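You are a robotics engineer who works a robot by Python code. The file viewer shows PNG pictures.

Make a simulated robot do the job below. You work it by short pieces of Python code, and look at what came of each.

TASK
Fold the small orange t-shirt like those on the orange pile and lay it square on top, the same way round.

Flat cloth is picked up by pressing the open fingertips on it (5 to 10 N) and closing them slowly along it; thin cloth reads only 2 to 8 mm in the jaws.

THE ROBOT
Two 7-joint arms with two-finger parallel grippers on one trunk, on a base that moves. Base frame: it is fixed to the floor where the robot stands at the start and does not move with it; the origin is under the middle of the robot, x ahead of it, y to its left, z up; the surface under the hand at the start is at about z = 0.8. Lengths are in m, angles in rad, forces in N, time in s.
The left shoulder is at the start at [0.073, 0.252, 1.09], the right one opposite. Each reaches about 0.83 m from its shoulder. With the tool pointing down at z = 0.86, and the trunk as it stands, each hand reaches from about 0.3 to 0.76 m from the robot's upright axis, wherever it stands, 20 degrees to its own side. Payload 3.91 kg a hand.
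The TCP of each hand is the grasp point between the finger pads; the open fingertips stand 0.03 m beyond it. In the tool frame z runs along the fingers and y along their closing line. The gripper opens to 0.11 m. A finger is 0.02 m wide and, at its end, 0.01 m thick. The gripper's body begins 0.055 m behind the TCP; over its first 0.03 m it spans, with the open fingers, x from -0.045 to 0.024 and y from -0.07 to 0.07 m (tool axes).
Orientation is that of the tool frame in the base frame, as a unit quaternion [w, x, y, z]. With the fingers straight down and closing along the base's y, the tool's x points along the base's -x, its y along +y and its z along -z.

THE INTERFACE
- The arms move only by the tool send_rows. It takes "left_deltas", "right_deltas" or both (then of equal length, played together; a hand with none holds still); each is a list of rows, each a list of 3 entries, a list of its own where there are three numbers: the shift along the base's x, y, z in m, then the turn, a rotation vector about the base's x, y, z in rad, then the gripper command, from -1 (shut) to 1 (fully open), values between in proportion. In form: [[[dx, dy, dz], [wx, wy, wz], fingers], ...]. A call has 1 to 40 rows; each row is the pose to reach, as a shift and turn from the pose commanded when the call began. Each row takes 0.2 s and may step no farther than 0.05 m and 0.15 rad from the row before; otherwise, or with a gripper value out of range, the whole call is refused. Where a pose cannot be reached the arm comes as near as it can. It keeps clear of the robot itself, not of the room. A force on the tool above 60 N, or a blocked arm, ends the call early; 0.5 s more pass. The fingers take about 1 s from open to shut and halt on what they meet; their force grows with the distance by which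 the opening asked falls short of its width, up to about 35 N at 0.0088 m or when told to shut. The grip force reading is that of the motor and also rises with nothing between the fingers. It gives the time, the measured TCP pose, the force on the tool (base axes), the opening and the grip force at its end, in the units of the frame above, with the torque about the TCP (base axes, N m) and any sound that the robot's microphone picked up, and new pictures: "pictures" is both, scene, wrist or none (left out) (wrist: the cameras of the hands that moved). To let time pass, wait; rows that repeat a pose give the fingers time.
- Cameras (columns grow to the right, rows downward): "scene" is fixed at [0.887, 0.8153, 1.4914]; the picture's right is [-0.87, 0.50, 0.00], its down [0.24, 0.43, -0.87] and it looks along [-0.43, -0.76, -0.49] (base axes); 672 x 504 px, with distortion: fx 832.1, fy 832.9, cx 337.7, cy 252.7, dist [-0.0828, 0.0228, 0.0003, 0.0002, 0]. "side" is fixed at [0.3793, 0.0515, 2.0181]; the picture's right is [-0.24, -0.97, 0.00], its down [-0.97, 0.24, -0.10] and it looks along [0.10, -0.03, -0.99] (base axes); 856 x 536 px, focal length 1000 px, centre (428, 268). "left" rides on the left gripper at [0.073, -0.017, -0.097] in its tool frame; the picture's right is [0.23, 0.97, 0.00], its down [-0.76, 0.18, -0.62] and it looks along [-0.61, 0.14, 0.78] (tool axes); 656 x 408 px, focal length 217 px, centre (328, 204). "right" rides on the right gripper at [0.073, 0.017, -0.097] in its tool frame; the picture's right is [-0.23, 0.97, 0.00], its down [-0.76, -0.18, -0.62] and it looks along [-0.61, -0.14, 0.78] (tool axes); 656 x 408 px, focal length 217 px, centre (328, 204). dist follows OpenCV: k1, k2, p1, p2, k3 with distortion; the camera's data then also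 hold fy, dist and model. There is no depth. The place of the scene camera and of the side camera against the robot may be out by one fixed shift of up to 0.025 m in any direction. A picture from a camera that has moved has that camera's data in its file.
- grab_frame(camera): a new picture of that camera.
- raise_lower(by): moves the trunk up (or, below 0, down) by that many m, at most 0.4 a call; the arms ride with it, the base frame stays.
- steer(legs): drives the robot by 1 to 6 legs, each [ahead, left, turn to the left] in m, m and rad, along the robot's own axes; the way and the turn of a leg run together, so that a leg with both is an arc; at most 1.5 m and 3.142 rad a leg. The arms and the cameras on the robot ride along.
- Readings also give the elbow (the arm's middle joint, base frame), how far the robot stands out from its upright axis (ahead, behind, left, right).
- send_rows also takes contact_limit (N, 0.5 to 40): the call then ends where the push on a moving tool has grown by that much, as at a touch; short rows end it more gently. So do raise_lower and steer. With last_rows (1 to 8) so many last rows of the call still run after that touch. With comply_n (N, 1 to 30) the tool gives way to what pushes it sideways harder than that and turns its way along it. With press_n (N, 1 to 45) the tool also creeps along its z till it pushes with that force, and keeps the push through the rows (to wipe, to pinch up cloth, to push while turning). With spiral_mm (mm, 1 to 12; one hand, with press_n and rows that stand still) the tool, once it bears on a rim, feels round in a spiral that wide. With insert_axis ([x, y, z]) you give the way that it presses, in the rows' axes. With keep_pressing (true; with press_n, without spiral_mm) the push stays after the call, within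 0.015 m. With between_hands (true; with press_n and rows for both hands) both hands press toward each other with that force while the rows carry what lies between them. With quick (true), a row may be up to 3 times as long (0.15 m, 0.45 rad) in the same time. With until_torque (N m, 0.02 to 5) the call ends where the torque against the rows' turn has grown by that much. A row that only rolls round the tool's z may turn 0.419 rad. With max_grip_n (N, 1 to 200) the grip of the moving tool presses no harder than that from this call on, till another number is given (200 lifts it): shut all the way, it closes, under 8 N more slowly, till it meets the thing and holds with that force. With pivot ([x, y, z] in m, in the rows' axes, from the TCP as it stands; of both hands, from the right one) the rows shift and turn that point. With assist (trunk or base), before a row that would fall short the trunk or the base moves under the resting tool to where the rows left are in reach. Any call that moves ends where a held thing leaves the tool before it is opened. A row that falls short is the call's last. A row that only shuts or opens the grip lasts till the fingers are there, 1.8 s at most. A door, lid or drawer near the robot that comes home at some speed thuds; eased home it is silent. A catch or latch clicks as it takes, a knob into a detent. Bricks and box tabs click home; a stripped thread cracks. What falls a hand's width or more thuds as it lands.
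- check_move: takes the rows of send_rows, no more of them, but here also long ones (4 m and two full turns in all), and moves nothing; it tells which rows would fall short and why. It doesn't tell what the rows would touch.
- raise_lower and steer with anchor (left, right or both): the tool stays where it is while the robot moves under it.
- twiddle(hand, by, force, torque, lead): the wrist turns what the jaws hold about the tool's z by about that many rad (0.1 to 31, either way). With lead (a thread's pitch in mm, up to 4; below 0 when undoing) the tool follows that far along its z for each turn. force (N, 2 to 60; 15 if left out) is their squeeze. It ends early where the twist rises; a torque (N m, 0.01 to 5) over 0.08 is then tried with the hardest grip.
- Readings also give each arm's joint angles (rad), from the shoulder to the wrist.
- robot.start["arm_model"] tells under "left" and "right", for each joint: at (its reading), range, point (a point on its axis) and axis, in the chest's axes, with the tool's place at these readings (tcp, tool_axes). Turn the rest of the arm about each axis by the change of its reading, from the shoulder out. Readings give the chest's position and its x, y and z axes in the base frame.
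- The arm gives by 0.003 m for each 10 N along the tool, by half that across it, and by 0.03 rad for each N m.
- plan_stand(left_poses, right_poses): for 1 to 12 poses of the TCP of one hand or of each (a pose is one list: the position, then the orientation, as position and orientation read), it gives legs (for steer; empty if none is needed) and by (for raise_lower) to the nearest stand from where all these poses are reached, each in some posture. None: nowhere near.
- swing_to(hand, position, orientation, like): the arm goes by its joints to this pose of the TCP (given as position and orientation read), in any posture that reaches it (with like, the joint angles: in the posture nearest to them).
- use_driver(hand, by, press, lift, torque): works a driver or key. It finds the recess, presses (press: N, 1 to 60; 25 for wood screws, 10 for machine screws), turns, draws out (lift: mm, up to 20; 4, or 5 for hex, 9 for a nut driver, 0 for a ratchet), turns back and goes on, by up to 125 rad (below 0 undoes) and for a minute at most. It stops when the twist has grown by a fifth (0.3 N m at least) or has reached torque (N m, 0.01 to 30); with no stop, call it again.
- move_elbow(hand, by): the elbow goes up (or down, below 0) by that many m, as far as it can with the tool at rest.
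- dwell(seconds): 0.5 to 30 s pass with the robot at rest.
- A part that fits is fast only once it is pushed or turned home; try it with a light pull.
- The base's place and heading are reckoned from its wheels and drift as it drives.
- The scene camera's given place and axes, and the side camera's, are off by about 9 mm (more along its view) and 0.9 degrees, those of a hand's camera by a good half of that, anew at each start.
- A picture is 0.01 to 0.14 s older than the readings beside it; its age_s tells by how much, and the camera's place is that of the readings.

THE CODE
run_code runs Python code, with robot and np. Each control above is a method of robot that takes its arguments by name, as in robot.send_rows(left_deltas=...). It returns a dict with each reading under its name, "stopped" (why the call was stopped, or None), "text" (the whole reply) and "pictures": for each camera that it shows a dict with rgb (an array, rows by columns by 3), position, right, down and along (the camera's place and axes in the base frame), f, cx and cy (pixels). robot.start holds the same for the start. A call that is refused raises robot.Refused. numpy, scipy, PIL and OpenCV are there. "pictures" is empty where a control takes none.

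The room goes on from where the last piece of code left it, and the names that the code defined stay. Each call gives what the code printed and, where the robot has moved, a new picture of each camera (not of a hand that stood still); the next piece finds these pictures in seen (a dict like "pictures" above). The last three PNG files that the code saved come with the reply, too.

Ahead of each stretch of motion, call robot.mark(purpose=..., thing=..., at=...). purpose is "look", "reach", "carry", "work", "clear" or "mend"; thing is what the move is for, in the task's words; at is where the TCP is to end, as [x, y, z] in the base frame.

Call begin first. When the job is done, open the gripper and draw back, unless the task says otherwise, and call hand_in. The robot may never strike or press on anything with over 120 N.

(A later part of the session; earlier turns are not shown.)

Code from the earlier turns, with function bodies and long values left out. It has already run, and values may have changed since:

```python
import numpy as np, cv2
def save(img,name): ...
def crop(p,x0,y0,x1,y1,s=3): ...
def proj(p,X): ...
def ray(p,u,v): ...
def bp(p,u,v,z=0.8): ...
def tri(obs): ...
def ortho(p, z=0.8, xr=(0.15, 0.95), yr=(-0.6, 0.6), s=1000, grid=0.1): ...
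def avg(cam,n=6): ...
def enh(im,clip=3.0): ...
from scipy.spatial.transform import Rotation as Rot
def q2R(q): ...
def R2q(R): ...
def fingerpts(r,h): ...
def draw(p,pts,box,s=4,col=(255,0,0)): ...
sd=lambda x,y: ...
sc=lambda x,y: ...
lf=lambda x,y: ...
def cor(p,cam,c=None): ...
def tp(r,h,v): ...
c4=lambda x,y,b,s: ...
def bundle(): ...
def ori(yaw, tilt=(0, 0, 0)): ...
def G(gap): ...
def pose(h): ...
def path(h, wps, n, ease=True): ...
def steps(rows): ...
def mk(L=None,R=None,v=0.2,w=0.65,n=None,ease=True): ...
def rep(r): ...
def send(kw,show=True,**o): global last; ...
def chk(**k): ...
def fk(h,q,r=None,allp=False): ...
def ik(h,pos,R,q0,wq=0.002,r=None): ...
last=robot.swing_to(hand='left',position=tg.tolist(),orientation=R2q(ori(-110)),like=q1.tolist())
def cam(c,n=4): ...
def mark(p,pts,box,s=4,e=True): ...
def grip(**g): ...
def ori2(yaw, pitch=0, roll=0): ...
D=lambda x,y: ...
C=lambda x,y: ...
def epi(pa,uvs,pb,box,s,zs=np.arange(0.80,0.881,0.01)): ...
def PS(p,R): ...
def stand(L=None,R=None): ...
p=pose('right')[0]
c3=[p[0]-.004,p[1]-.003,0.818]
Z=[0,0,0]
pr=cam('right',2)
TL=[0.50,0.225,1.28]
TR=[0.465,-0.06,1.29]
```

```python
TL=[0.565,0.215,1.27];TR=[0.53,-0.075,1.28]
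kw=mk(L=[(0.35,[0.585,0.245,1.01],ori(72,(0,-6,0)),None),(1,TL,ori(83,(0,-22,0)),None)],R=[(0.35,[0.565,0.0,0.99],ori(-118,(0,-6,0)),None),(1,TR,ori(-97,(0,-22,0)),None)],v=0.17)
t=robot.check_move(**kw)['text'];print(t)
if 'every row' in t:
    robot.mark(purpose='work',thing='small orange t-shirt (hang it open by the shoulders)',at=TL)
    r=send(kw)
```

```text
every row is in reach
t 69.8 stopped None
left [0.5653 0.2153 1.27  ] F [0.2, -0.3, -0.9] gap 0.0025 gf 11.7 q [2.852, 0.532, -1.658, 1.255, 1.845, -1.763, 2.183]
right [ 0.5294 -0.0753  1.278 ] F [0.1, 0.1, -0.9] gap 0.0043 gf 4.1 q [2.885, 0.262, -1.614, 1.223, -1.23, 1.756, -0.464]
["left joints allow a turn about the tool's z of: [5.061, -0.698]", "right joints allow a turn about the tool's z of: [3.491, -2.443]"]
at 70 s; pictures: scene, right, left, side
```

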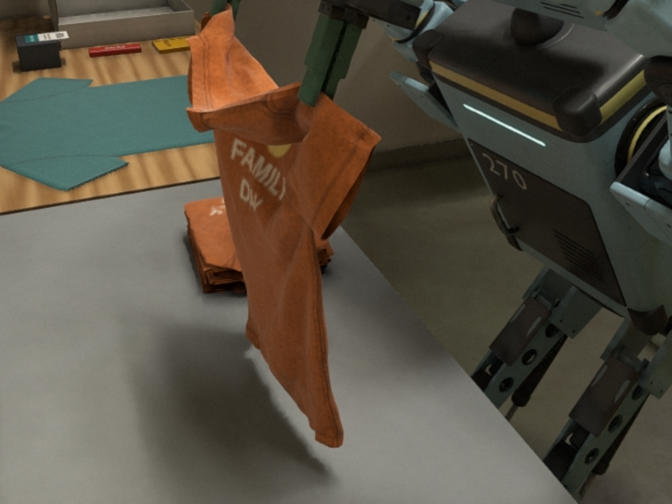

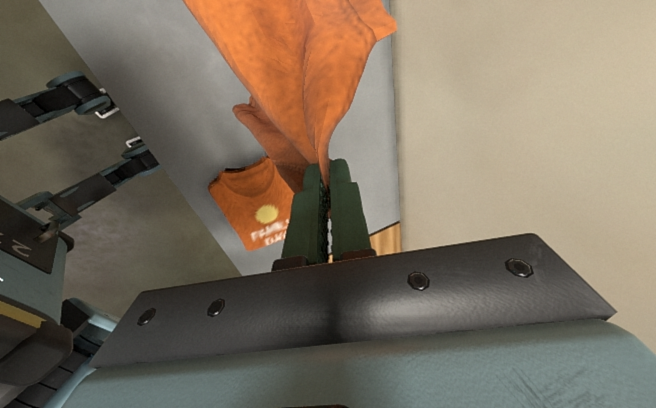

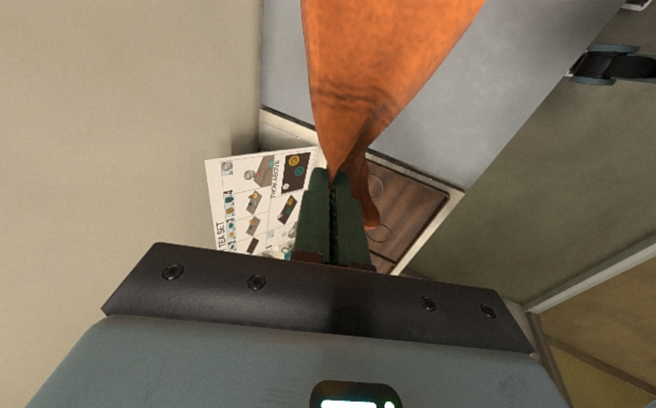

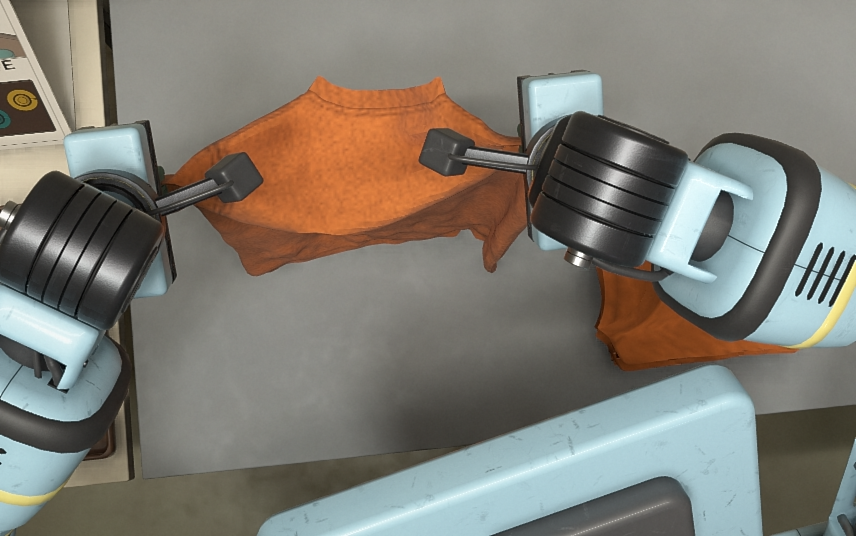

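```python
ps=cam('scene');pd=cam('side')
save(enh(crop(ps,170,0,400,460,3),2),'a.png')
save(enh(crop(pd,150,50,550,300,3),2),'b.png')
for k,(a,b) in {'hemL':((254,276),(340,444)),'hemR':((491,273),(247,336)),'colL':((319,76),(199,131)),'colR':((441,77),(189,39))}.items():
    print(k,*tri([(pd,*a),(ps,*b)]))
```

```text
hemL [0.54799728 0.21503675 0.83683519] [array([ 0.4, -1.3]), array([1.4, 0.1])]
hemR [ 0.51105068 -0.07337776  0.79280097] [array([  4.6, -20. ]), array([17.7,  1.2])]
colL [0.64306751 0.08094518 1.18730356] [array([-1.8, 10. ]), array([-8.5, -1.9])]
colR [ 0.60519509 -0.01627833  1.25047495] [array([-0.5,  3.1]), array([-2.2, -0.6])]
at 73 s; pictures: a.png, b.png
```

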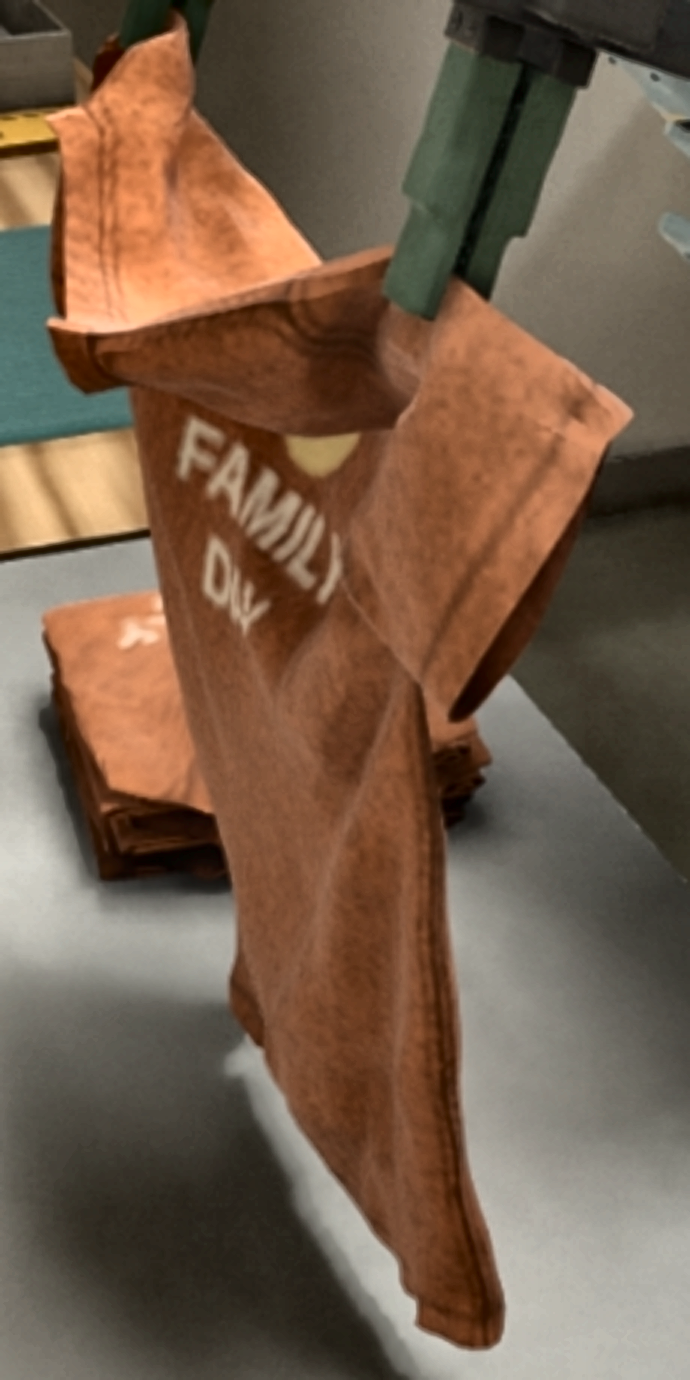

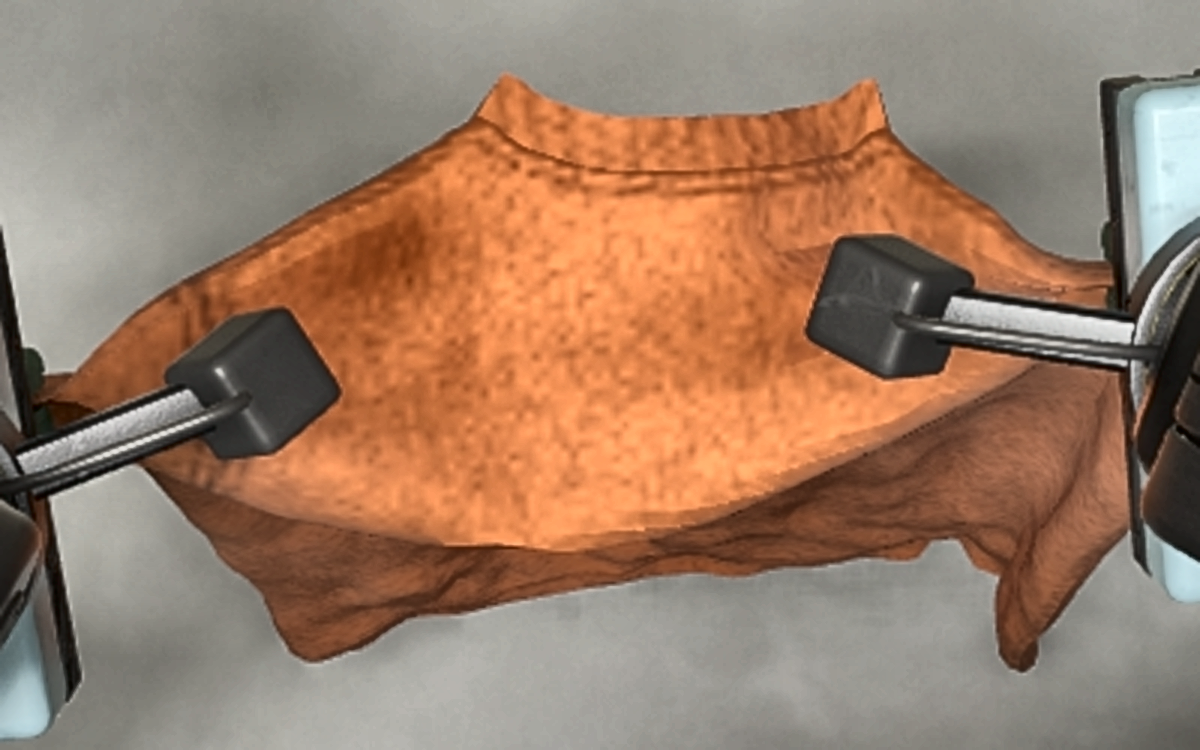

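```python
def okmove(**k):
    kw=mk(**k);t=robot.check_move(**kw)['text'];return t,kw
for x in(0.40,0.36,0.32):
  for tl,ty in((35,0),(35,-20),(50,0),(50,-15)):
    t,_=okmove(L=[(1,[x+.02,0.235,1.245],ori(83,(-tl,ty,0)),None)],R=[(1,[x-.02,-0.065,1.255],ori(-97,(tl,ty,0)),None)])
    print(x,tl,ty,t[:230])
pr=cam('right');save(crop(pr,0,40,240,330,4),'a.png')
save(crop(ps,400,100,672,504,3),'b.png')
```

```text
0.4 35 0 every row is in reach
0.4 35 -20 right hand would fall short: row 4, 5, 6 (row 4: the arm would meet the robot's body; short by 0.015 m and 0.07 rad; the last pose is in reach with the trunk moved by 0.05 m; with assist the robot looks for a place from which the 
0.4 50 0 every row is in reach
0.4 50 -15 every row is in reach
0.36 35 0 right hand would fall short: row 5, 6, 7 (row 5: the arm would meet the robot's body; short by 0.015 m and 0.052 rad; the last pose is in reach with the trunk moved by 0.05 m; with assist the robot looks for a place from which the
0.36 35 -20 right hand would fall short: row 3, 4, 5, 6 (row 3: the arm would meet the robot's body; short by 0.004 m and 0.017 rad; the last pose is in reach with the trunk moved by 0.1 m; with assist the robot looks for a place from which t
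0.36 50 0 right hand would fall short: row 8, 9, 10 (row 8: the arm would meet the robot's body; short by 0.023 m and 0.122 rad; the last pose is in reach with the trunk moved by 0.05 m; with assist the robot looks for a place from which th
0.36 50 -15 right hand would fall short: row 5, 6, 7, 8, 9 (row 5: the arm would meet the robot's body; short by 0.008 m and 0.035 rad; the last pose is in reach with the trunk moved by 0.05 m; with assist the robot looks for a place from whi
0.32 35 0 right hand would fall short: row 5, 6, 7, 8 (row 5: the arm would meet the robot's body; short by 0.028 m and 0.087 rad; the last pose is in reach with the trunk moved by 0.1 m; with assist the robot looks for a place from which t
0.32 35 -20 right hand would fall short: row 4, 5, 6, 7, 8 (row 4: the arm would meet the robot's body; short by 0.021 m and 0.052 rad; the last pose is in reach with the trunk moved by 0.1 m; with assist the robot looks for a place from whic
0.32 50 0 right hand would fall short: row 6, 7, 8, 9, 10 (row 6: the arm would meet the robot's body; short by 0.02 m and 0.087 rad; the last pose is in reach with the trunk moved by 0.05 m; with assist the robot looks for a place from whi
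0.32 50 -15 right hand would fall short: row 5, 6, 7, 8, 9 (row 5: the arm would meet the robot's body; short by 0.033 m and 0.122 rad; the last pose is in reach with the trunk moved by 0.1 m; with assist the robot looks for a place from whic
at 73 s; pictures: scene, side, a.png, b.png
```

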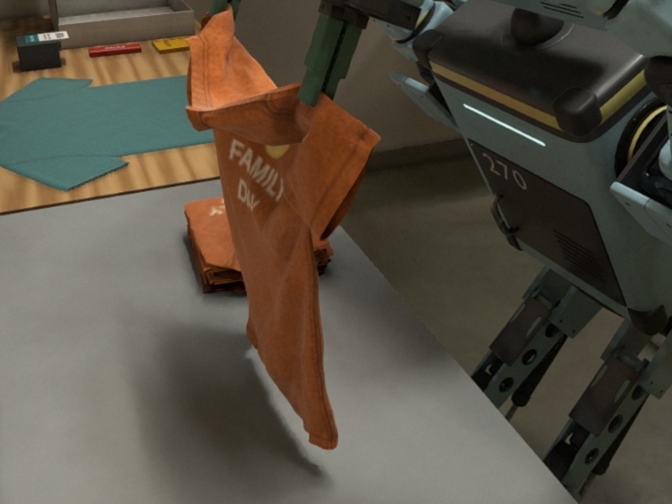

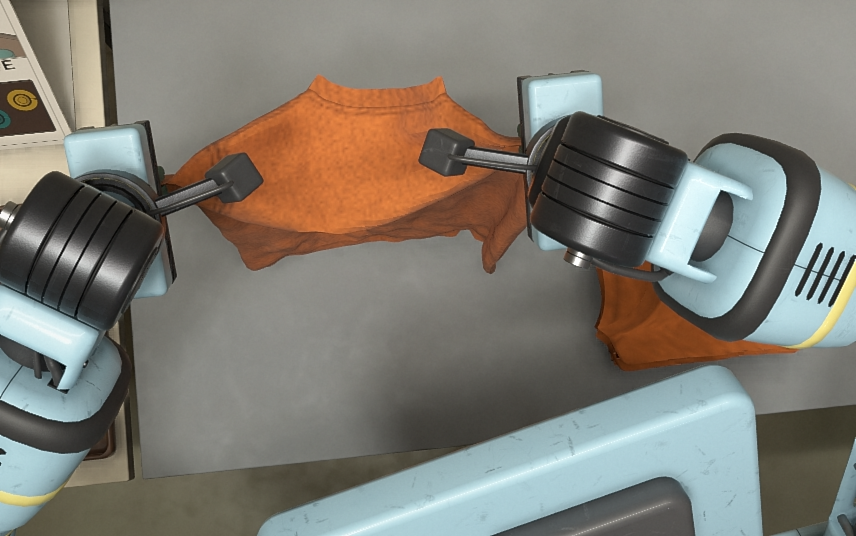

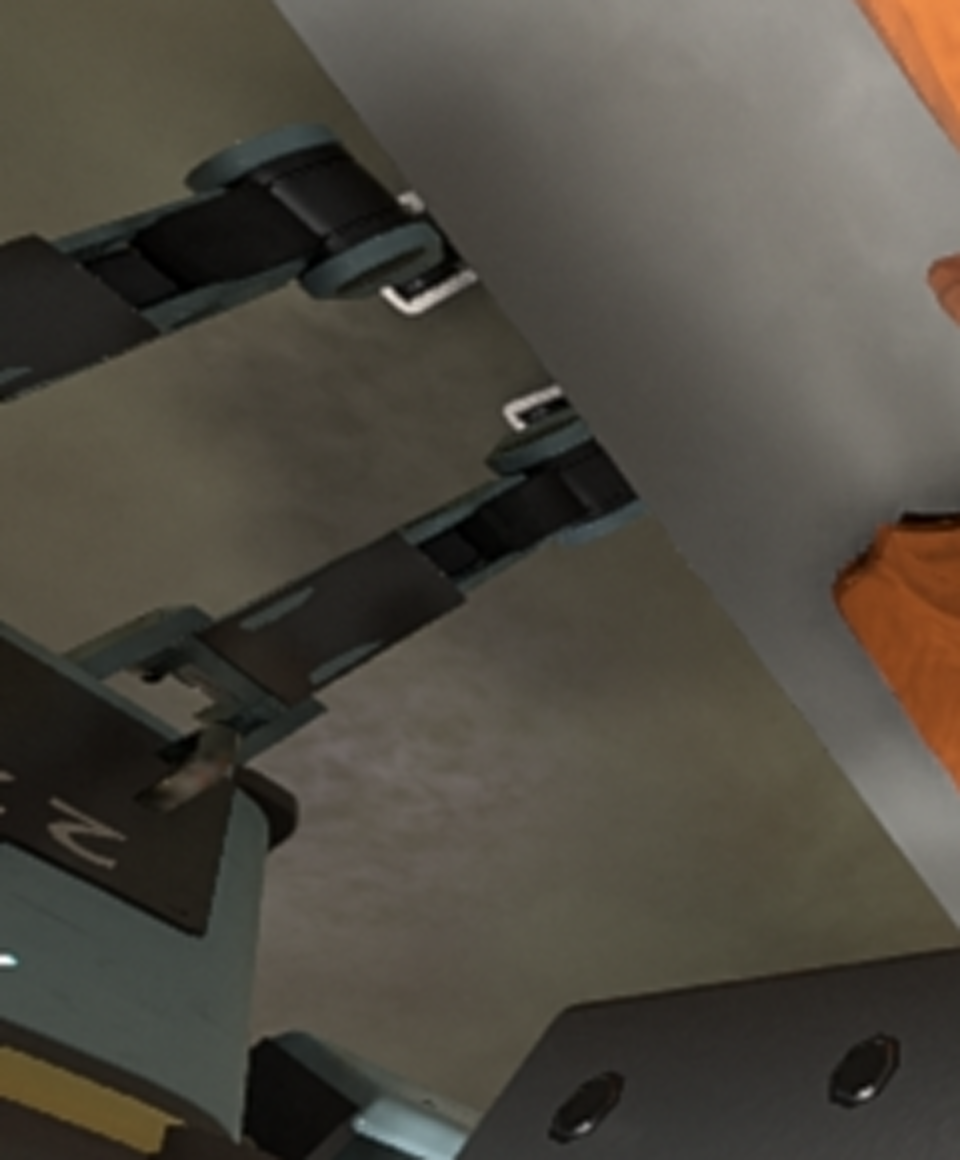

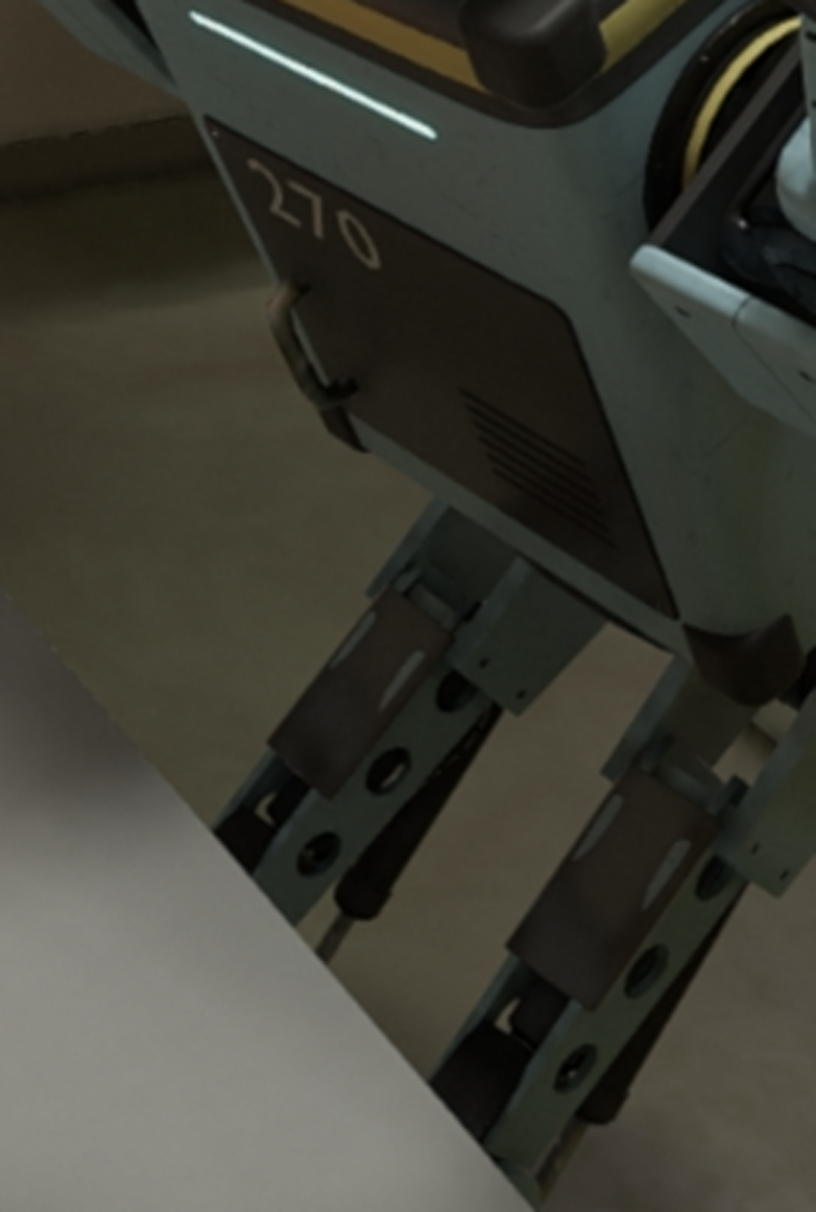

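```python
TH=np.radians(-7.67);U=np.array([np.cos(TH),np.sin(TH),0]);W=np.array([-np.sin(TH),np.cos(TH),0]);O=np.array([0.306,0.12,0.80]);ZZ=np.array([0,0,1.])
def T2W(u,w,h=0): return O+u*U+w*W+h*ZZ
def W2T(X): d=np.asarray(X)-O; return np.array([d@U,d@W,d[2]])
RT=Rot.from_euler('z',TH)
def orT(yaw,tilt=(0,0,0)): return RT*ori(yaw,tilt)
def tip(t,u,w,h,R,g=None): return (t,T2W(u,w,h)-R.apply([0,0,0.03]),R,g)
def tipT(h,r=None): return W2T(tp(last if r is None else r,h,[0,0,0.03])).round(4)
print(tipT('left'),tipT('right'))
print(tri([(pd,150+1000/3,50+575/3),(ps,247,336)]))
robot.mark(purpose='carry',thing='small orange t-shirt (to the table edge, to lay it flat)',at=T2W(-0.03,0.17,0.45).round(3).tolist())
last=robot.steer(legs=[[-0.125,0.165,float(TH)]]);rep(last);print(last['robot x, y, heading'],W2T([*last['robot x, y, heading'][:2],.8]),tipT('left'),tipT('right'))
```

```text
[0.2554 0.1305 0.4422] [ 0.2587 -0.1623  0.4502]
(array([ 0.53337775, -0.06435825,  0.80732267]), [array([ 1.5, -6.1]), array([5.5, 0.6])])
t 75.2 stopped None
left [0.4735 0.3136 1.27  ] F [0.2, -0.3, -0.4] gap 0.0025 gf 11.7 q [2.852, 0.534, -1.658, 1.257, 1.845, -1.761, 2.185]
right [0.3997 0.0301 1.2776] F [0.3, 0.0, -0.5] gap 0.0043 gf 3.6 q [2.883, 0.262, -1.616, 1.223, -1.23, 1.756, -0.464]
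[-0.1126, 0.1773, -0.132] [-0.42250255  0.00091794  0.        ] [0.1514 0.2141 0.4422] [ 0.1161 -0.0766  0.4498]
at 76 s; pictures: scene, right, left, side
```

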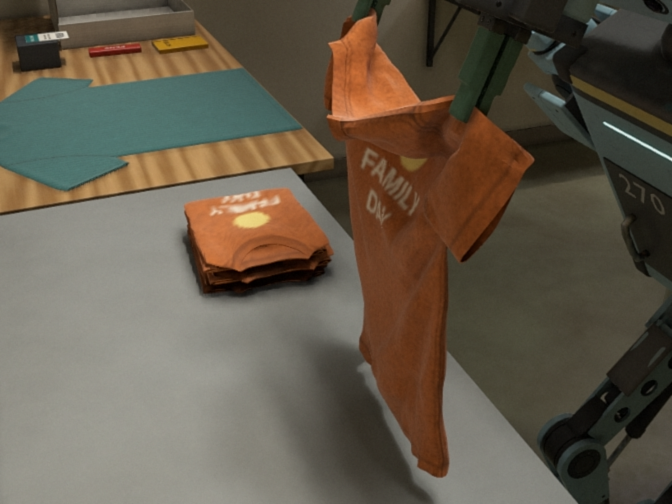

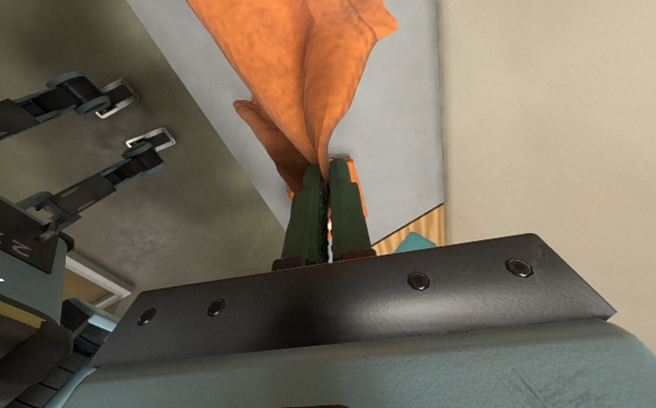

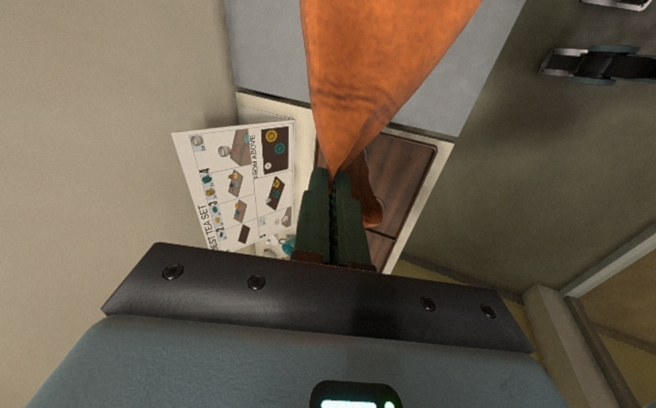

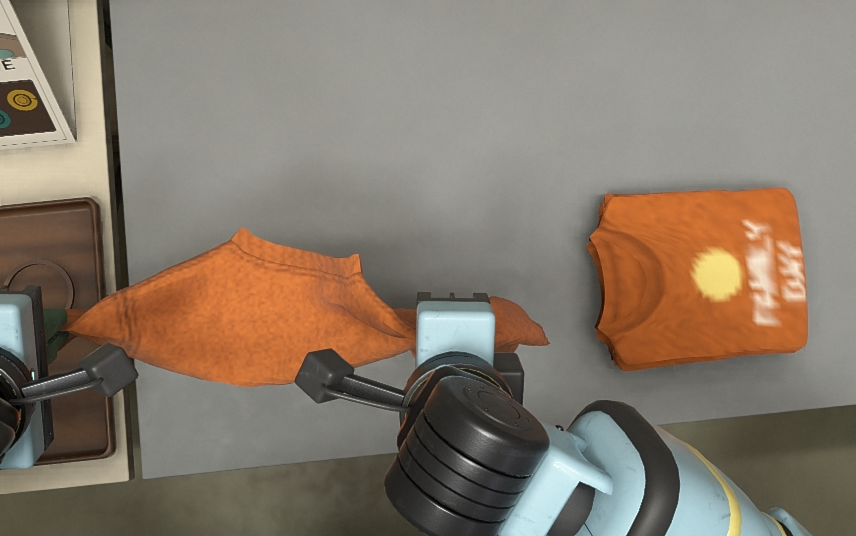

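```python
pile_side=cam('side',8);pile_scene=cam('scene',8)
for u0 in(-0.035,-0.025,-0.015):
  for tl in (25,35):
    t,kw=okmove(L=[tip(1,u0,0.165,0.435,orT(90,(-tl,0,0)))],R=[tip(1,u0,-0.14,0.452,orT(-90,(tl,0,0)))],v=0.12)
    print(u0,tl,t[:200])
```

```text
-0.035 25 every row is in reach
-0.035 35 every row is in reach
-0.025 25 every row is in reach
-0.025 35 every row is in reach
-0.015 25 every row is in reach
-0.015 35 every row is in reach
at 78 s; pictures: scene, side
```

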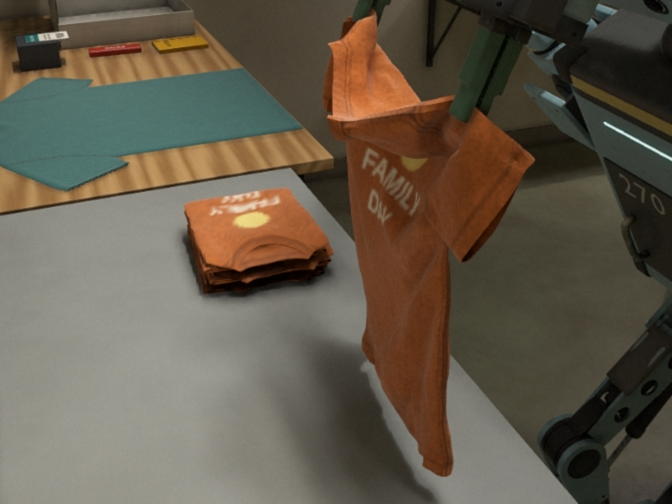

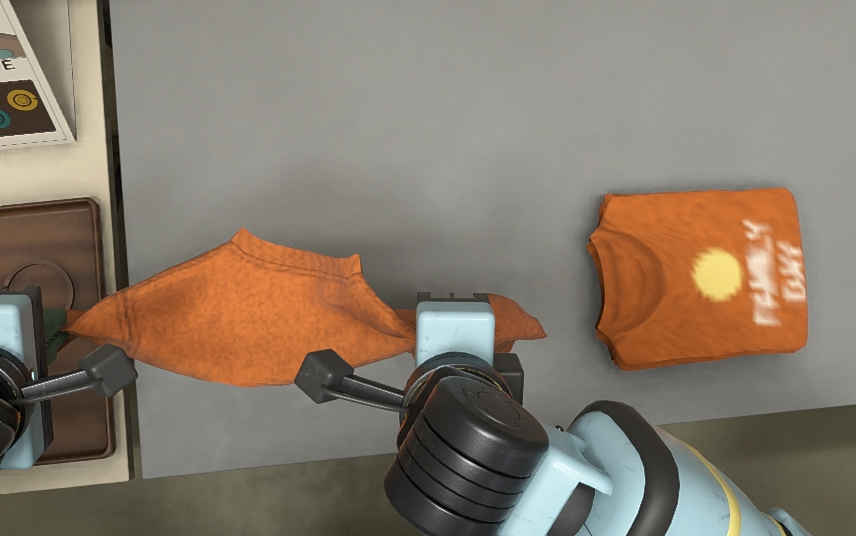

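```python
t,kw=okmove(L=[tip(0.6,-0.035,0.165,0.435,orT(90,(-25,0,0))),tip(1,-0.045,0.165,0.30,orT(90,(-22,0,0)))],R=[tip(0.6,-0.035,-0.14,0.452,orT(-90,(25,0,0))),tip(1,-0.045,-0.14,0.317,orT(-90,(22,0,0)))],v=0.11)
print(t)
if 'every row' in t:
    robot.mark(purpose='work',thing='small orange t-shirt (lay it flat, face down)',at=T2W(0.40,0.165,0.04).round(3).tolist())
    r=send(kw)
```

```text
every row is in reach
t 82.8 stopped None
left [0.2851 0.3003 1.127 ] F [-0.1, -0.2, 0.1] gap 0.0025 gf 11.9 q [2.634, 0.974, -1.484, 2.089, 2.244, -1.501, 2.789]
right [ 0.2415 -0.0241  1.1448] F [0.0, 0.3, -0.5] gap 0.0043 gf 4.1 q [2.581, 0.874, -1.372, 2.042, -0.908, 1.538, -0.255]
["left joints allow a turn about the tool's z of: [6.109, -0.349]", "right joints allow a turn about the tool's z of: [3.316, -2.967]"]
at 83 s; pictures: scene, right, left, side
```

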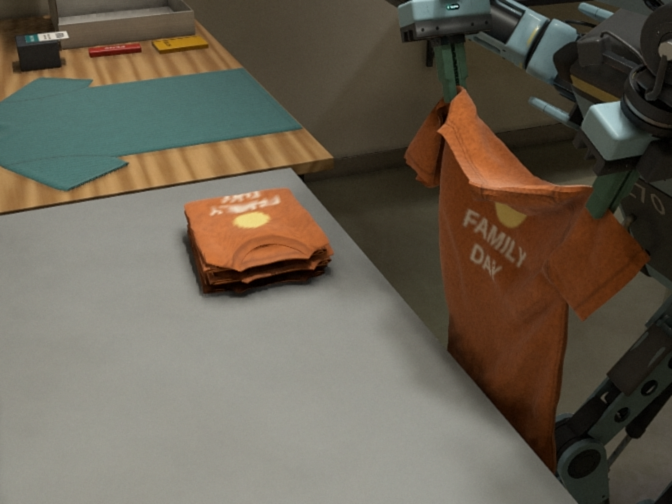

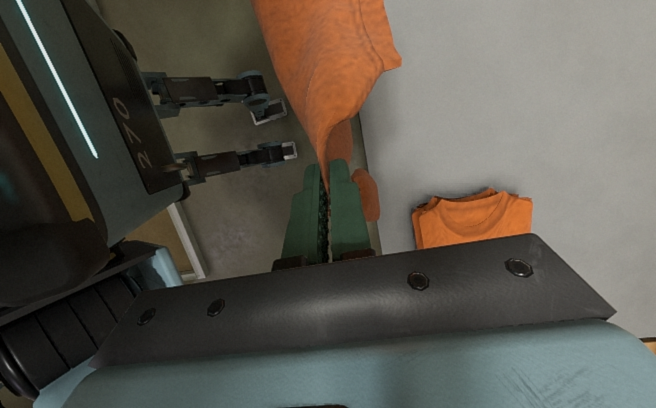

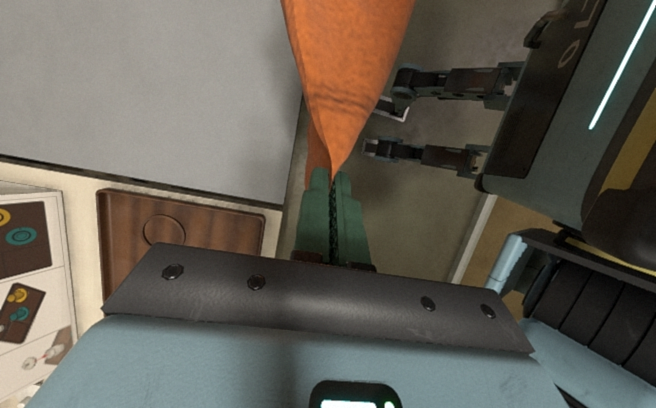

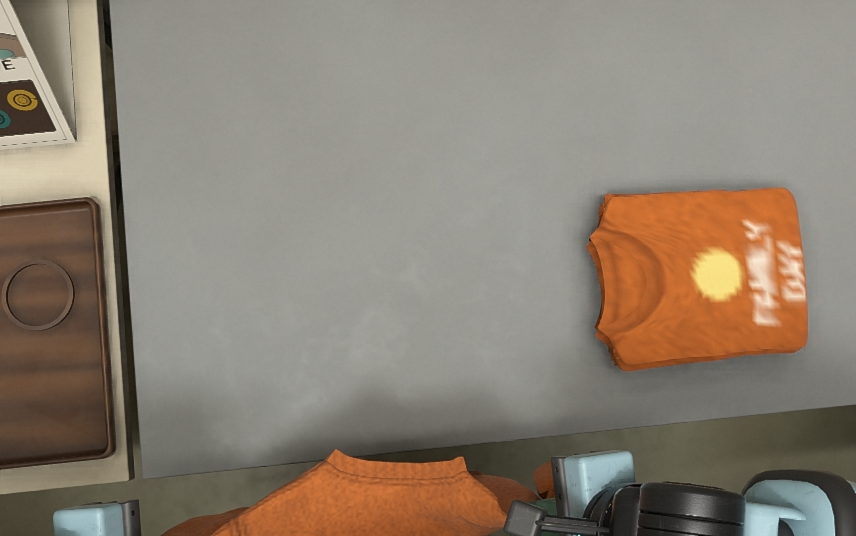

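```python
t,kw=okmove(L=[tip(0.5,0.10,0.168,0.20,orT(90,(-14,-8,0))),tip(1,0.262,0.17,0.075,orT(97,(-6,-20,0)))],R=[tip(0.5,0.112,-0.141,0.21,orT(-90,(14,-8,0))),tip(1,0.28,-0.142,0.078,orT(-100,(6,-20,0)))],v=0.11)
print(t)
if 'every row' in t:
    r=send(kw)
```

```text
every row is in reach
t 88.6 stopped None
left [0.5786 0.2577 0.9034] F [0.2, 0.2, 0.0] gap 0.0025 gf 12.1 q [2.229, 0.513, -1.808, 1.326, 1.529, -1.107, 2.541]
right [ 0.5537 -0.0595  0.9052] F [-0.1, -0.1, -0.3] gap 0.004 gf 3.9 q [2.183, 0.407, -1.74, 1.197, -1.641, 1.148, -0.567]
["left joints allow a turn about the tool's z of: [5.411, -0.349]", "right joints allow a turn about the tool's z of: [3.491, -2.443]"]
at 89 s; pictures: scene, right, left, side
```

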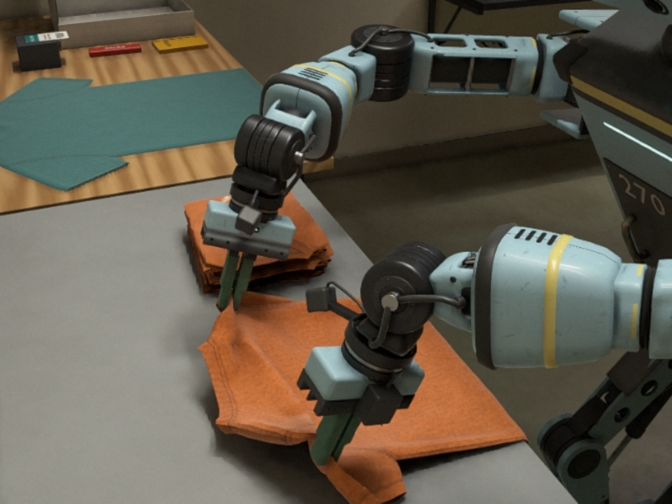

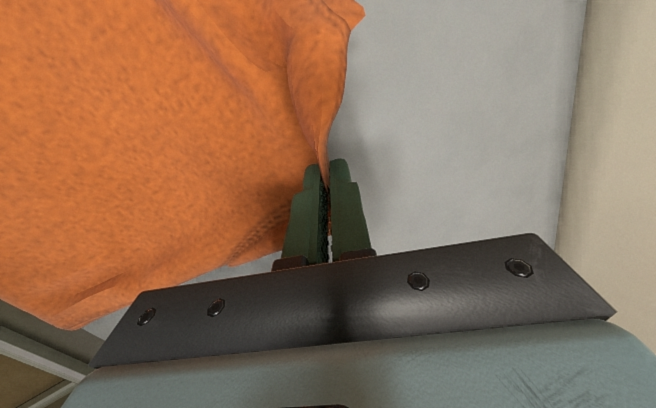

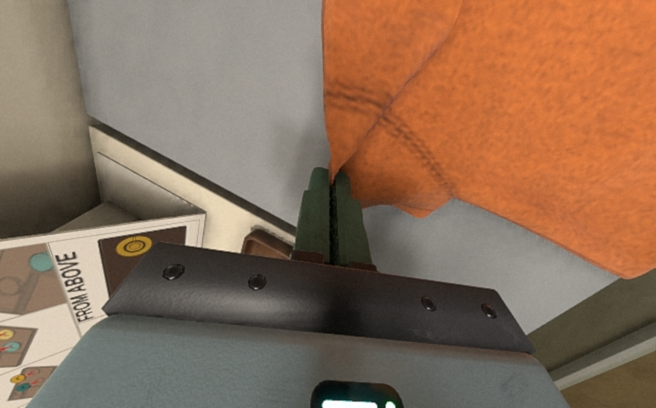

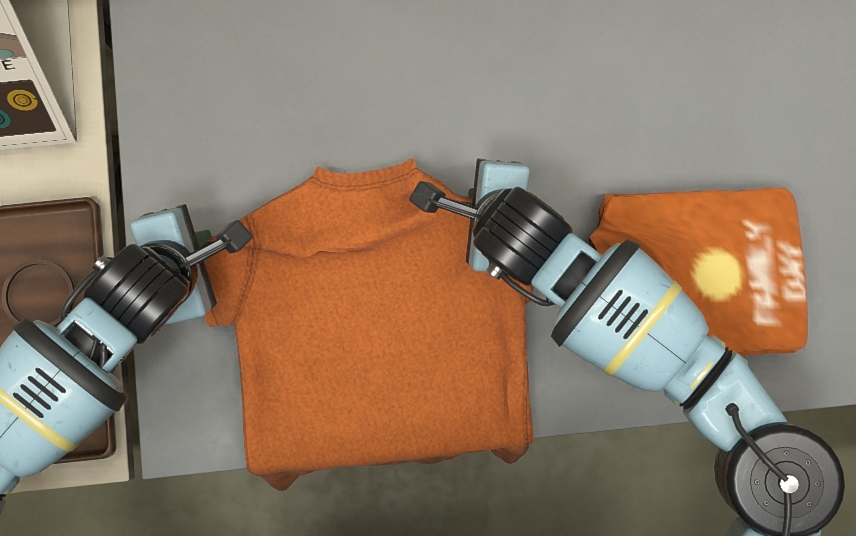

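```python
ps=cam('scene');pd=cam('side');pr=cam('right')
save(enh(crop(ps,180,230,420,400,5),2),'a.png')
save(enh(crop(pr,0,0,420,340,3),2),'b.png')
save(enh(crop(pd,400,140,600,400,4),2),'c.png')
```

```text
at 90 s; pictures: a.png, b.png, c.png
```

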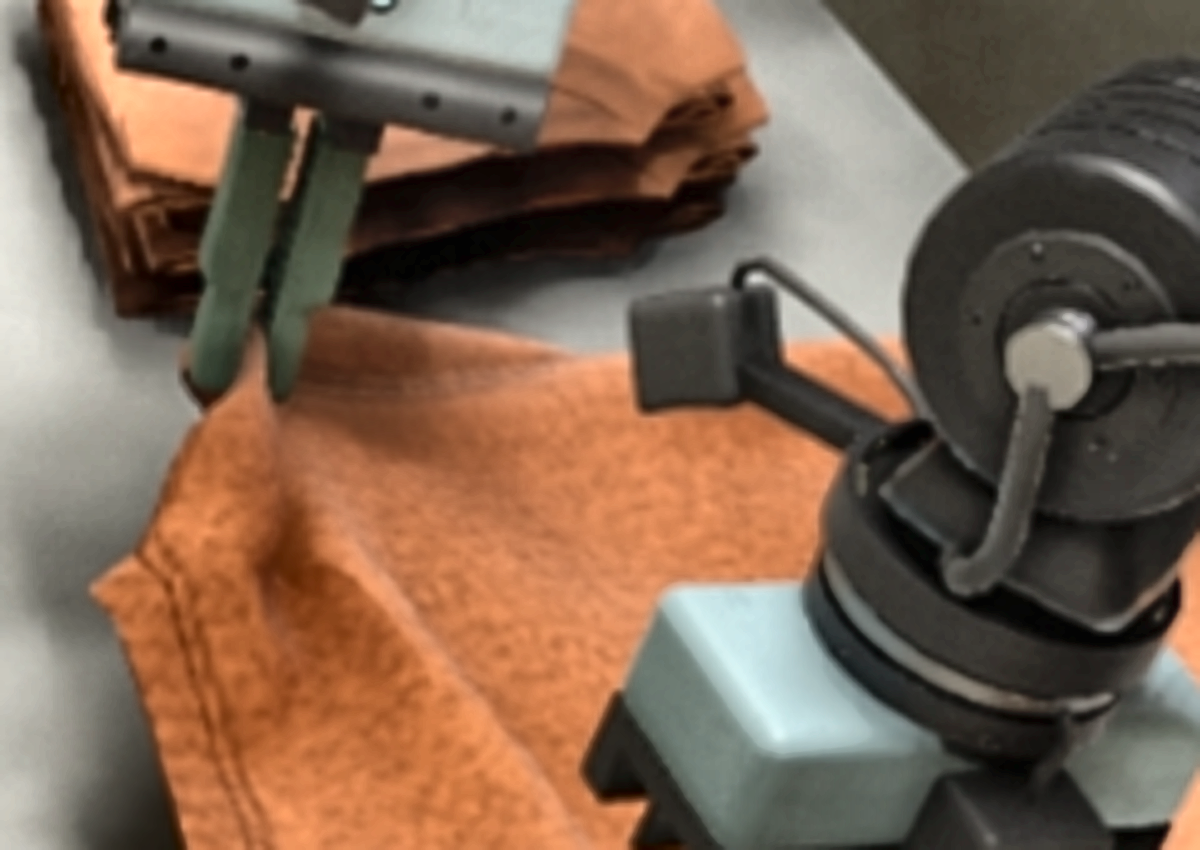

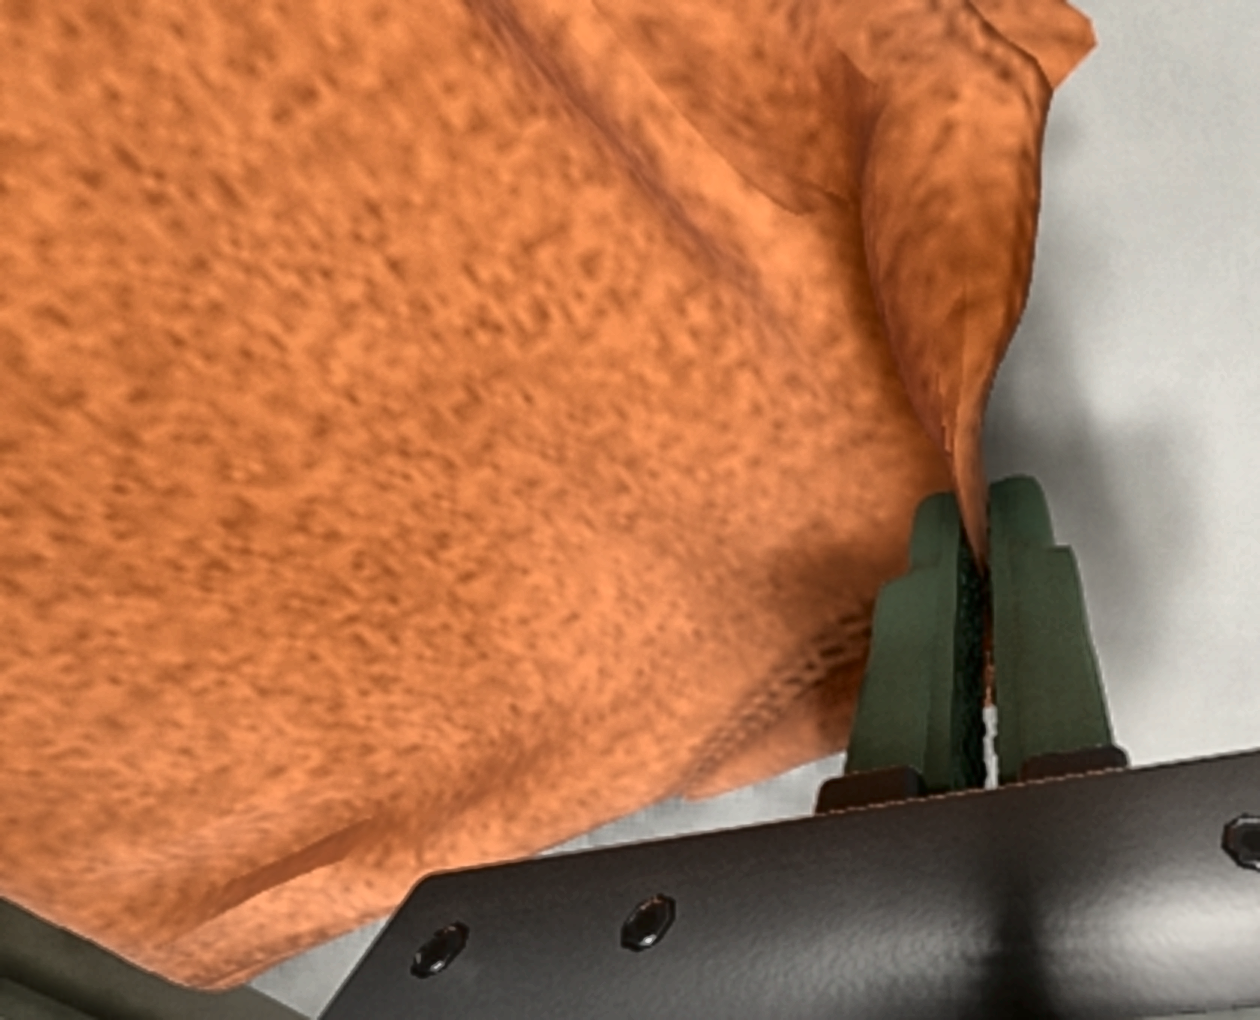

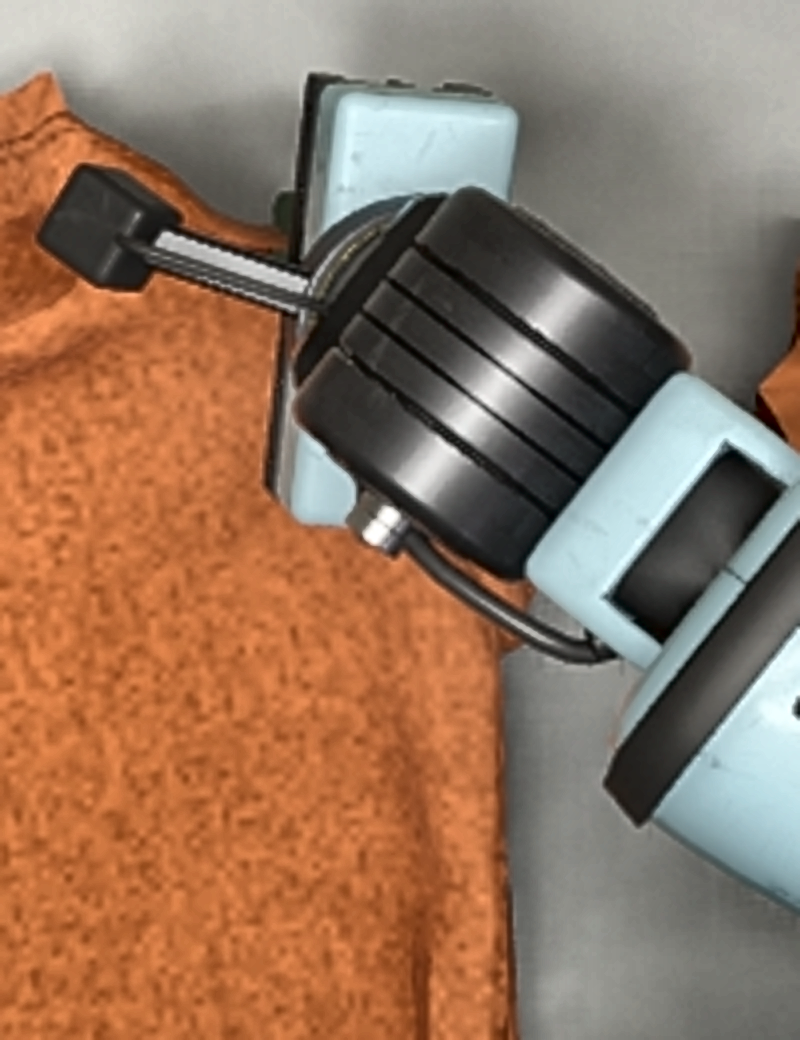

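```python
last=robot.steer(legs=[[0.115,0,0]]);rep(last);print(W2T([*last['robot x, y, heading'][:2],.8]),tipT('left'),tipT('right'))
def orthoT(p,h=0.0,ur=(-0.06,0.56),wr=(-0.36,0.36),s=1600,grid=0.05,e=True):
    H=int((ur[1]-ur[0])*s);Wd=int((wr[1]-wr[0])*s)
    us=ur[1]-np.arange(H)/s; ws=wr[1]-np.arange(Wd)/s
    X=O+us[:,None,None]*U+ws[None,:,None]*W+h*ZZ
    uv=proj(p,X).astype(np.float32)
    im=cv2.remap(p['rgb'],uv[...,0],uv[...,1],cv2.INTER_CUBIC)
    if e: im=enh(im,2.0)
    ov=im.copy()
    for x in np.arange(np.ceil(ur[0]/grid)*grid,ur[1],grid):
        r=int(round((ur[1]-x)*s)); cv2.line(ov,(0,r),(Wd,r),(0,255,255),1)
        for m in(im,ov): cv2.putText(m,'%.2f'%x,(2,r-2),0,0.45,(255,255,0),1)
    for y in np.arange(np.ceil(wr[0]/grid)*grid,wr[1],grid):
        c=int(round((wr[1]-y)*s)); cv2.line(ov,(c,0),(c,H),(0,255,255),1)
        for m in(im,ov): cv2.putText(m,'%.2f'%y,(c+2,12),0,0.45,(255,255,0),1)
    return cv2.addWeighted(im,0.75,ov,0.25,0)
pd=cam('side');save(orthoT(pd),'a.png')
```

```text
t 91.1 stopped None
left [0.6937 0.2444 0.9027] F [0.5, -0.4, -0.4] gap 0.0025 gf 12.0 q [2.227, 0.513, -1.81, 1.326, 1.527, -1.105, 2.543]
right [ 0.6695 -0.0732  0.905 ] F [0.3, 0.0, -0.3] gap 0.004 gf 4.0 q [2.183, 0.408, -1.74, 1.199, -1.642, 1.148, -0.567]
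[-0.3097255  -0.00034128  0.        ] [0.378  0.1719 0.0747] [ 0.3964 -0.1398  0.077 ]
at 91 s; pictures: scene, right, left, side, a.png
```

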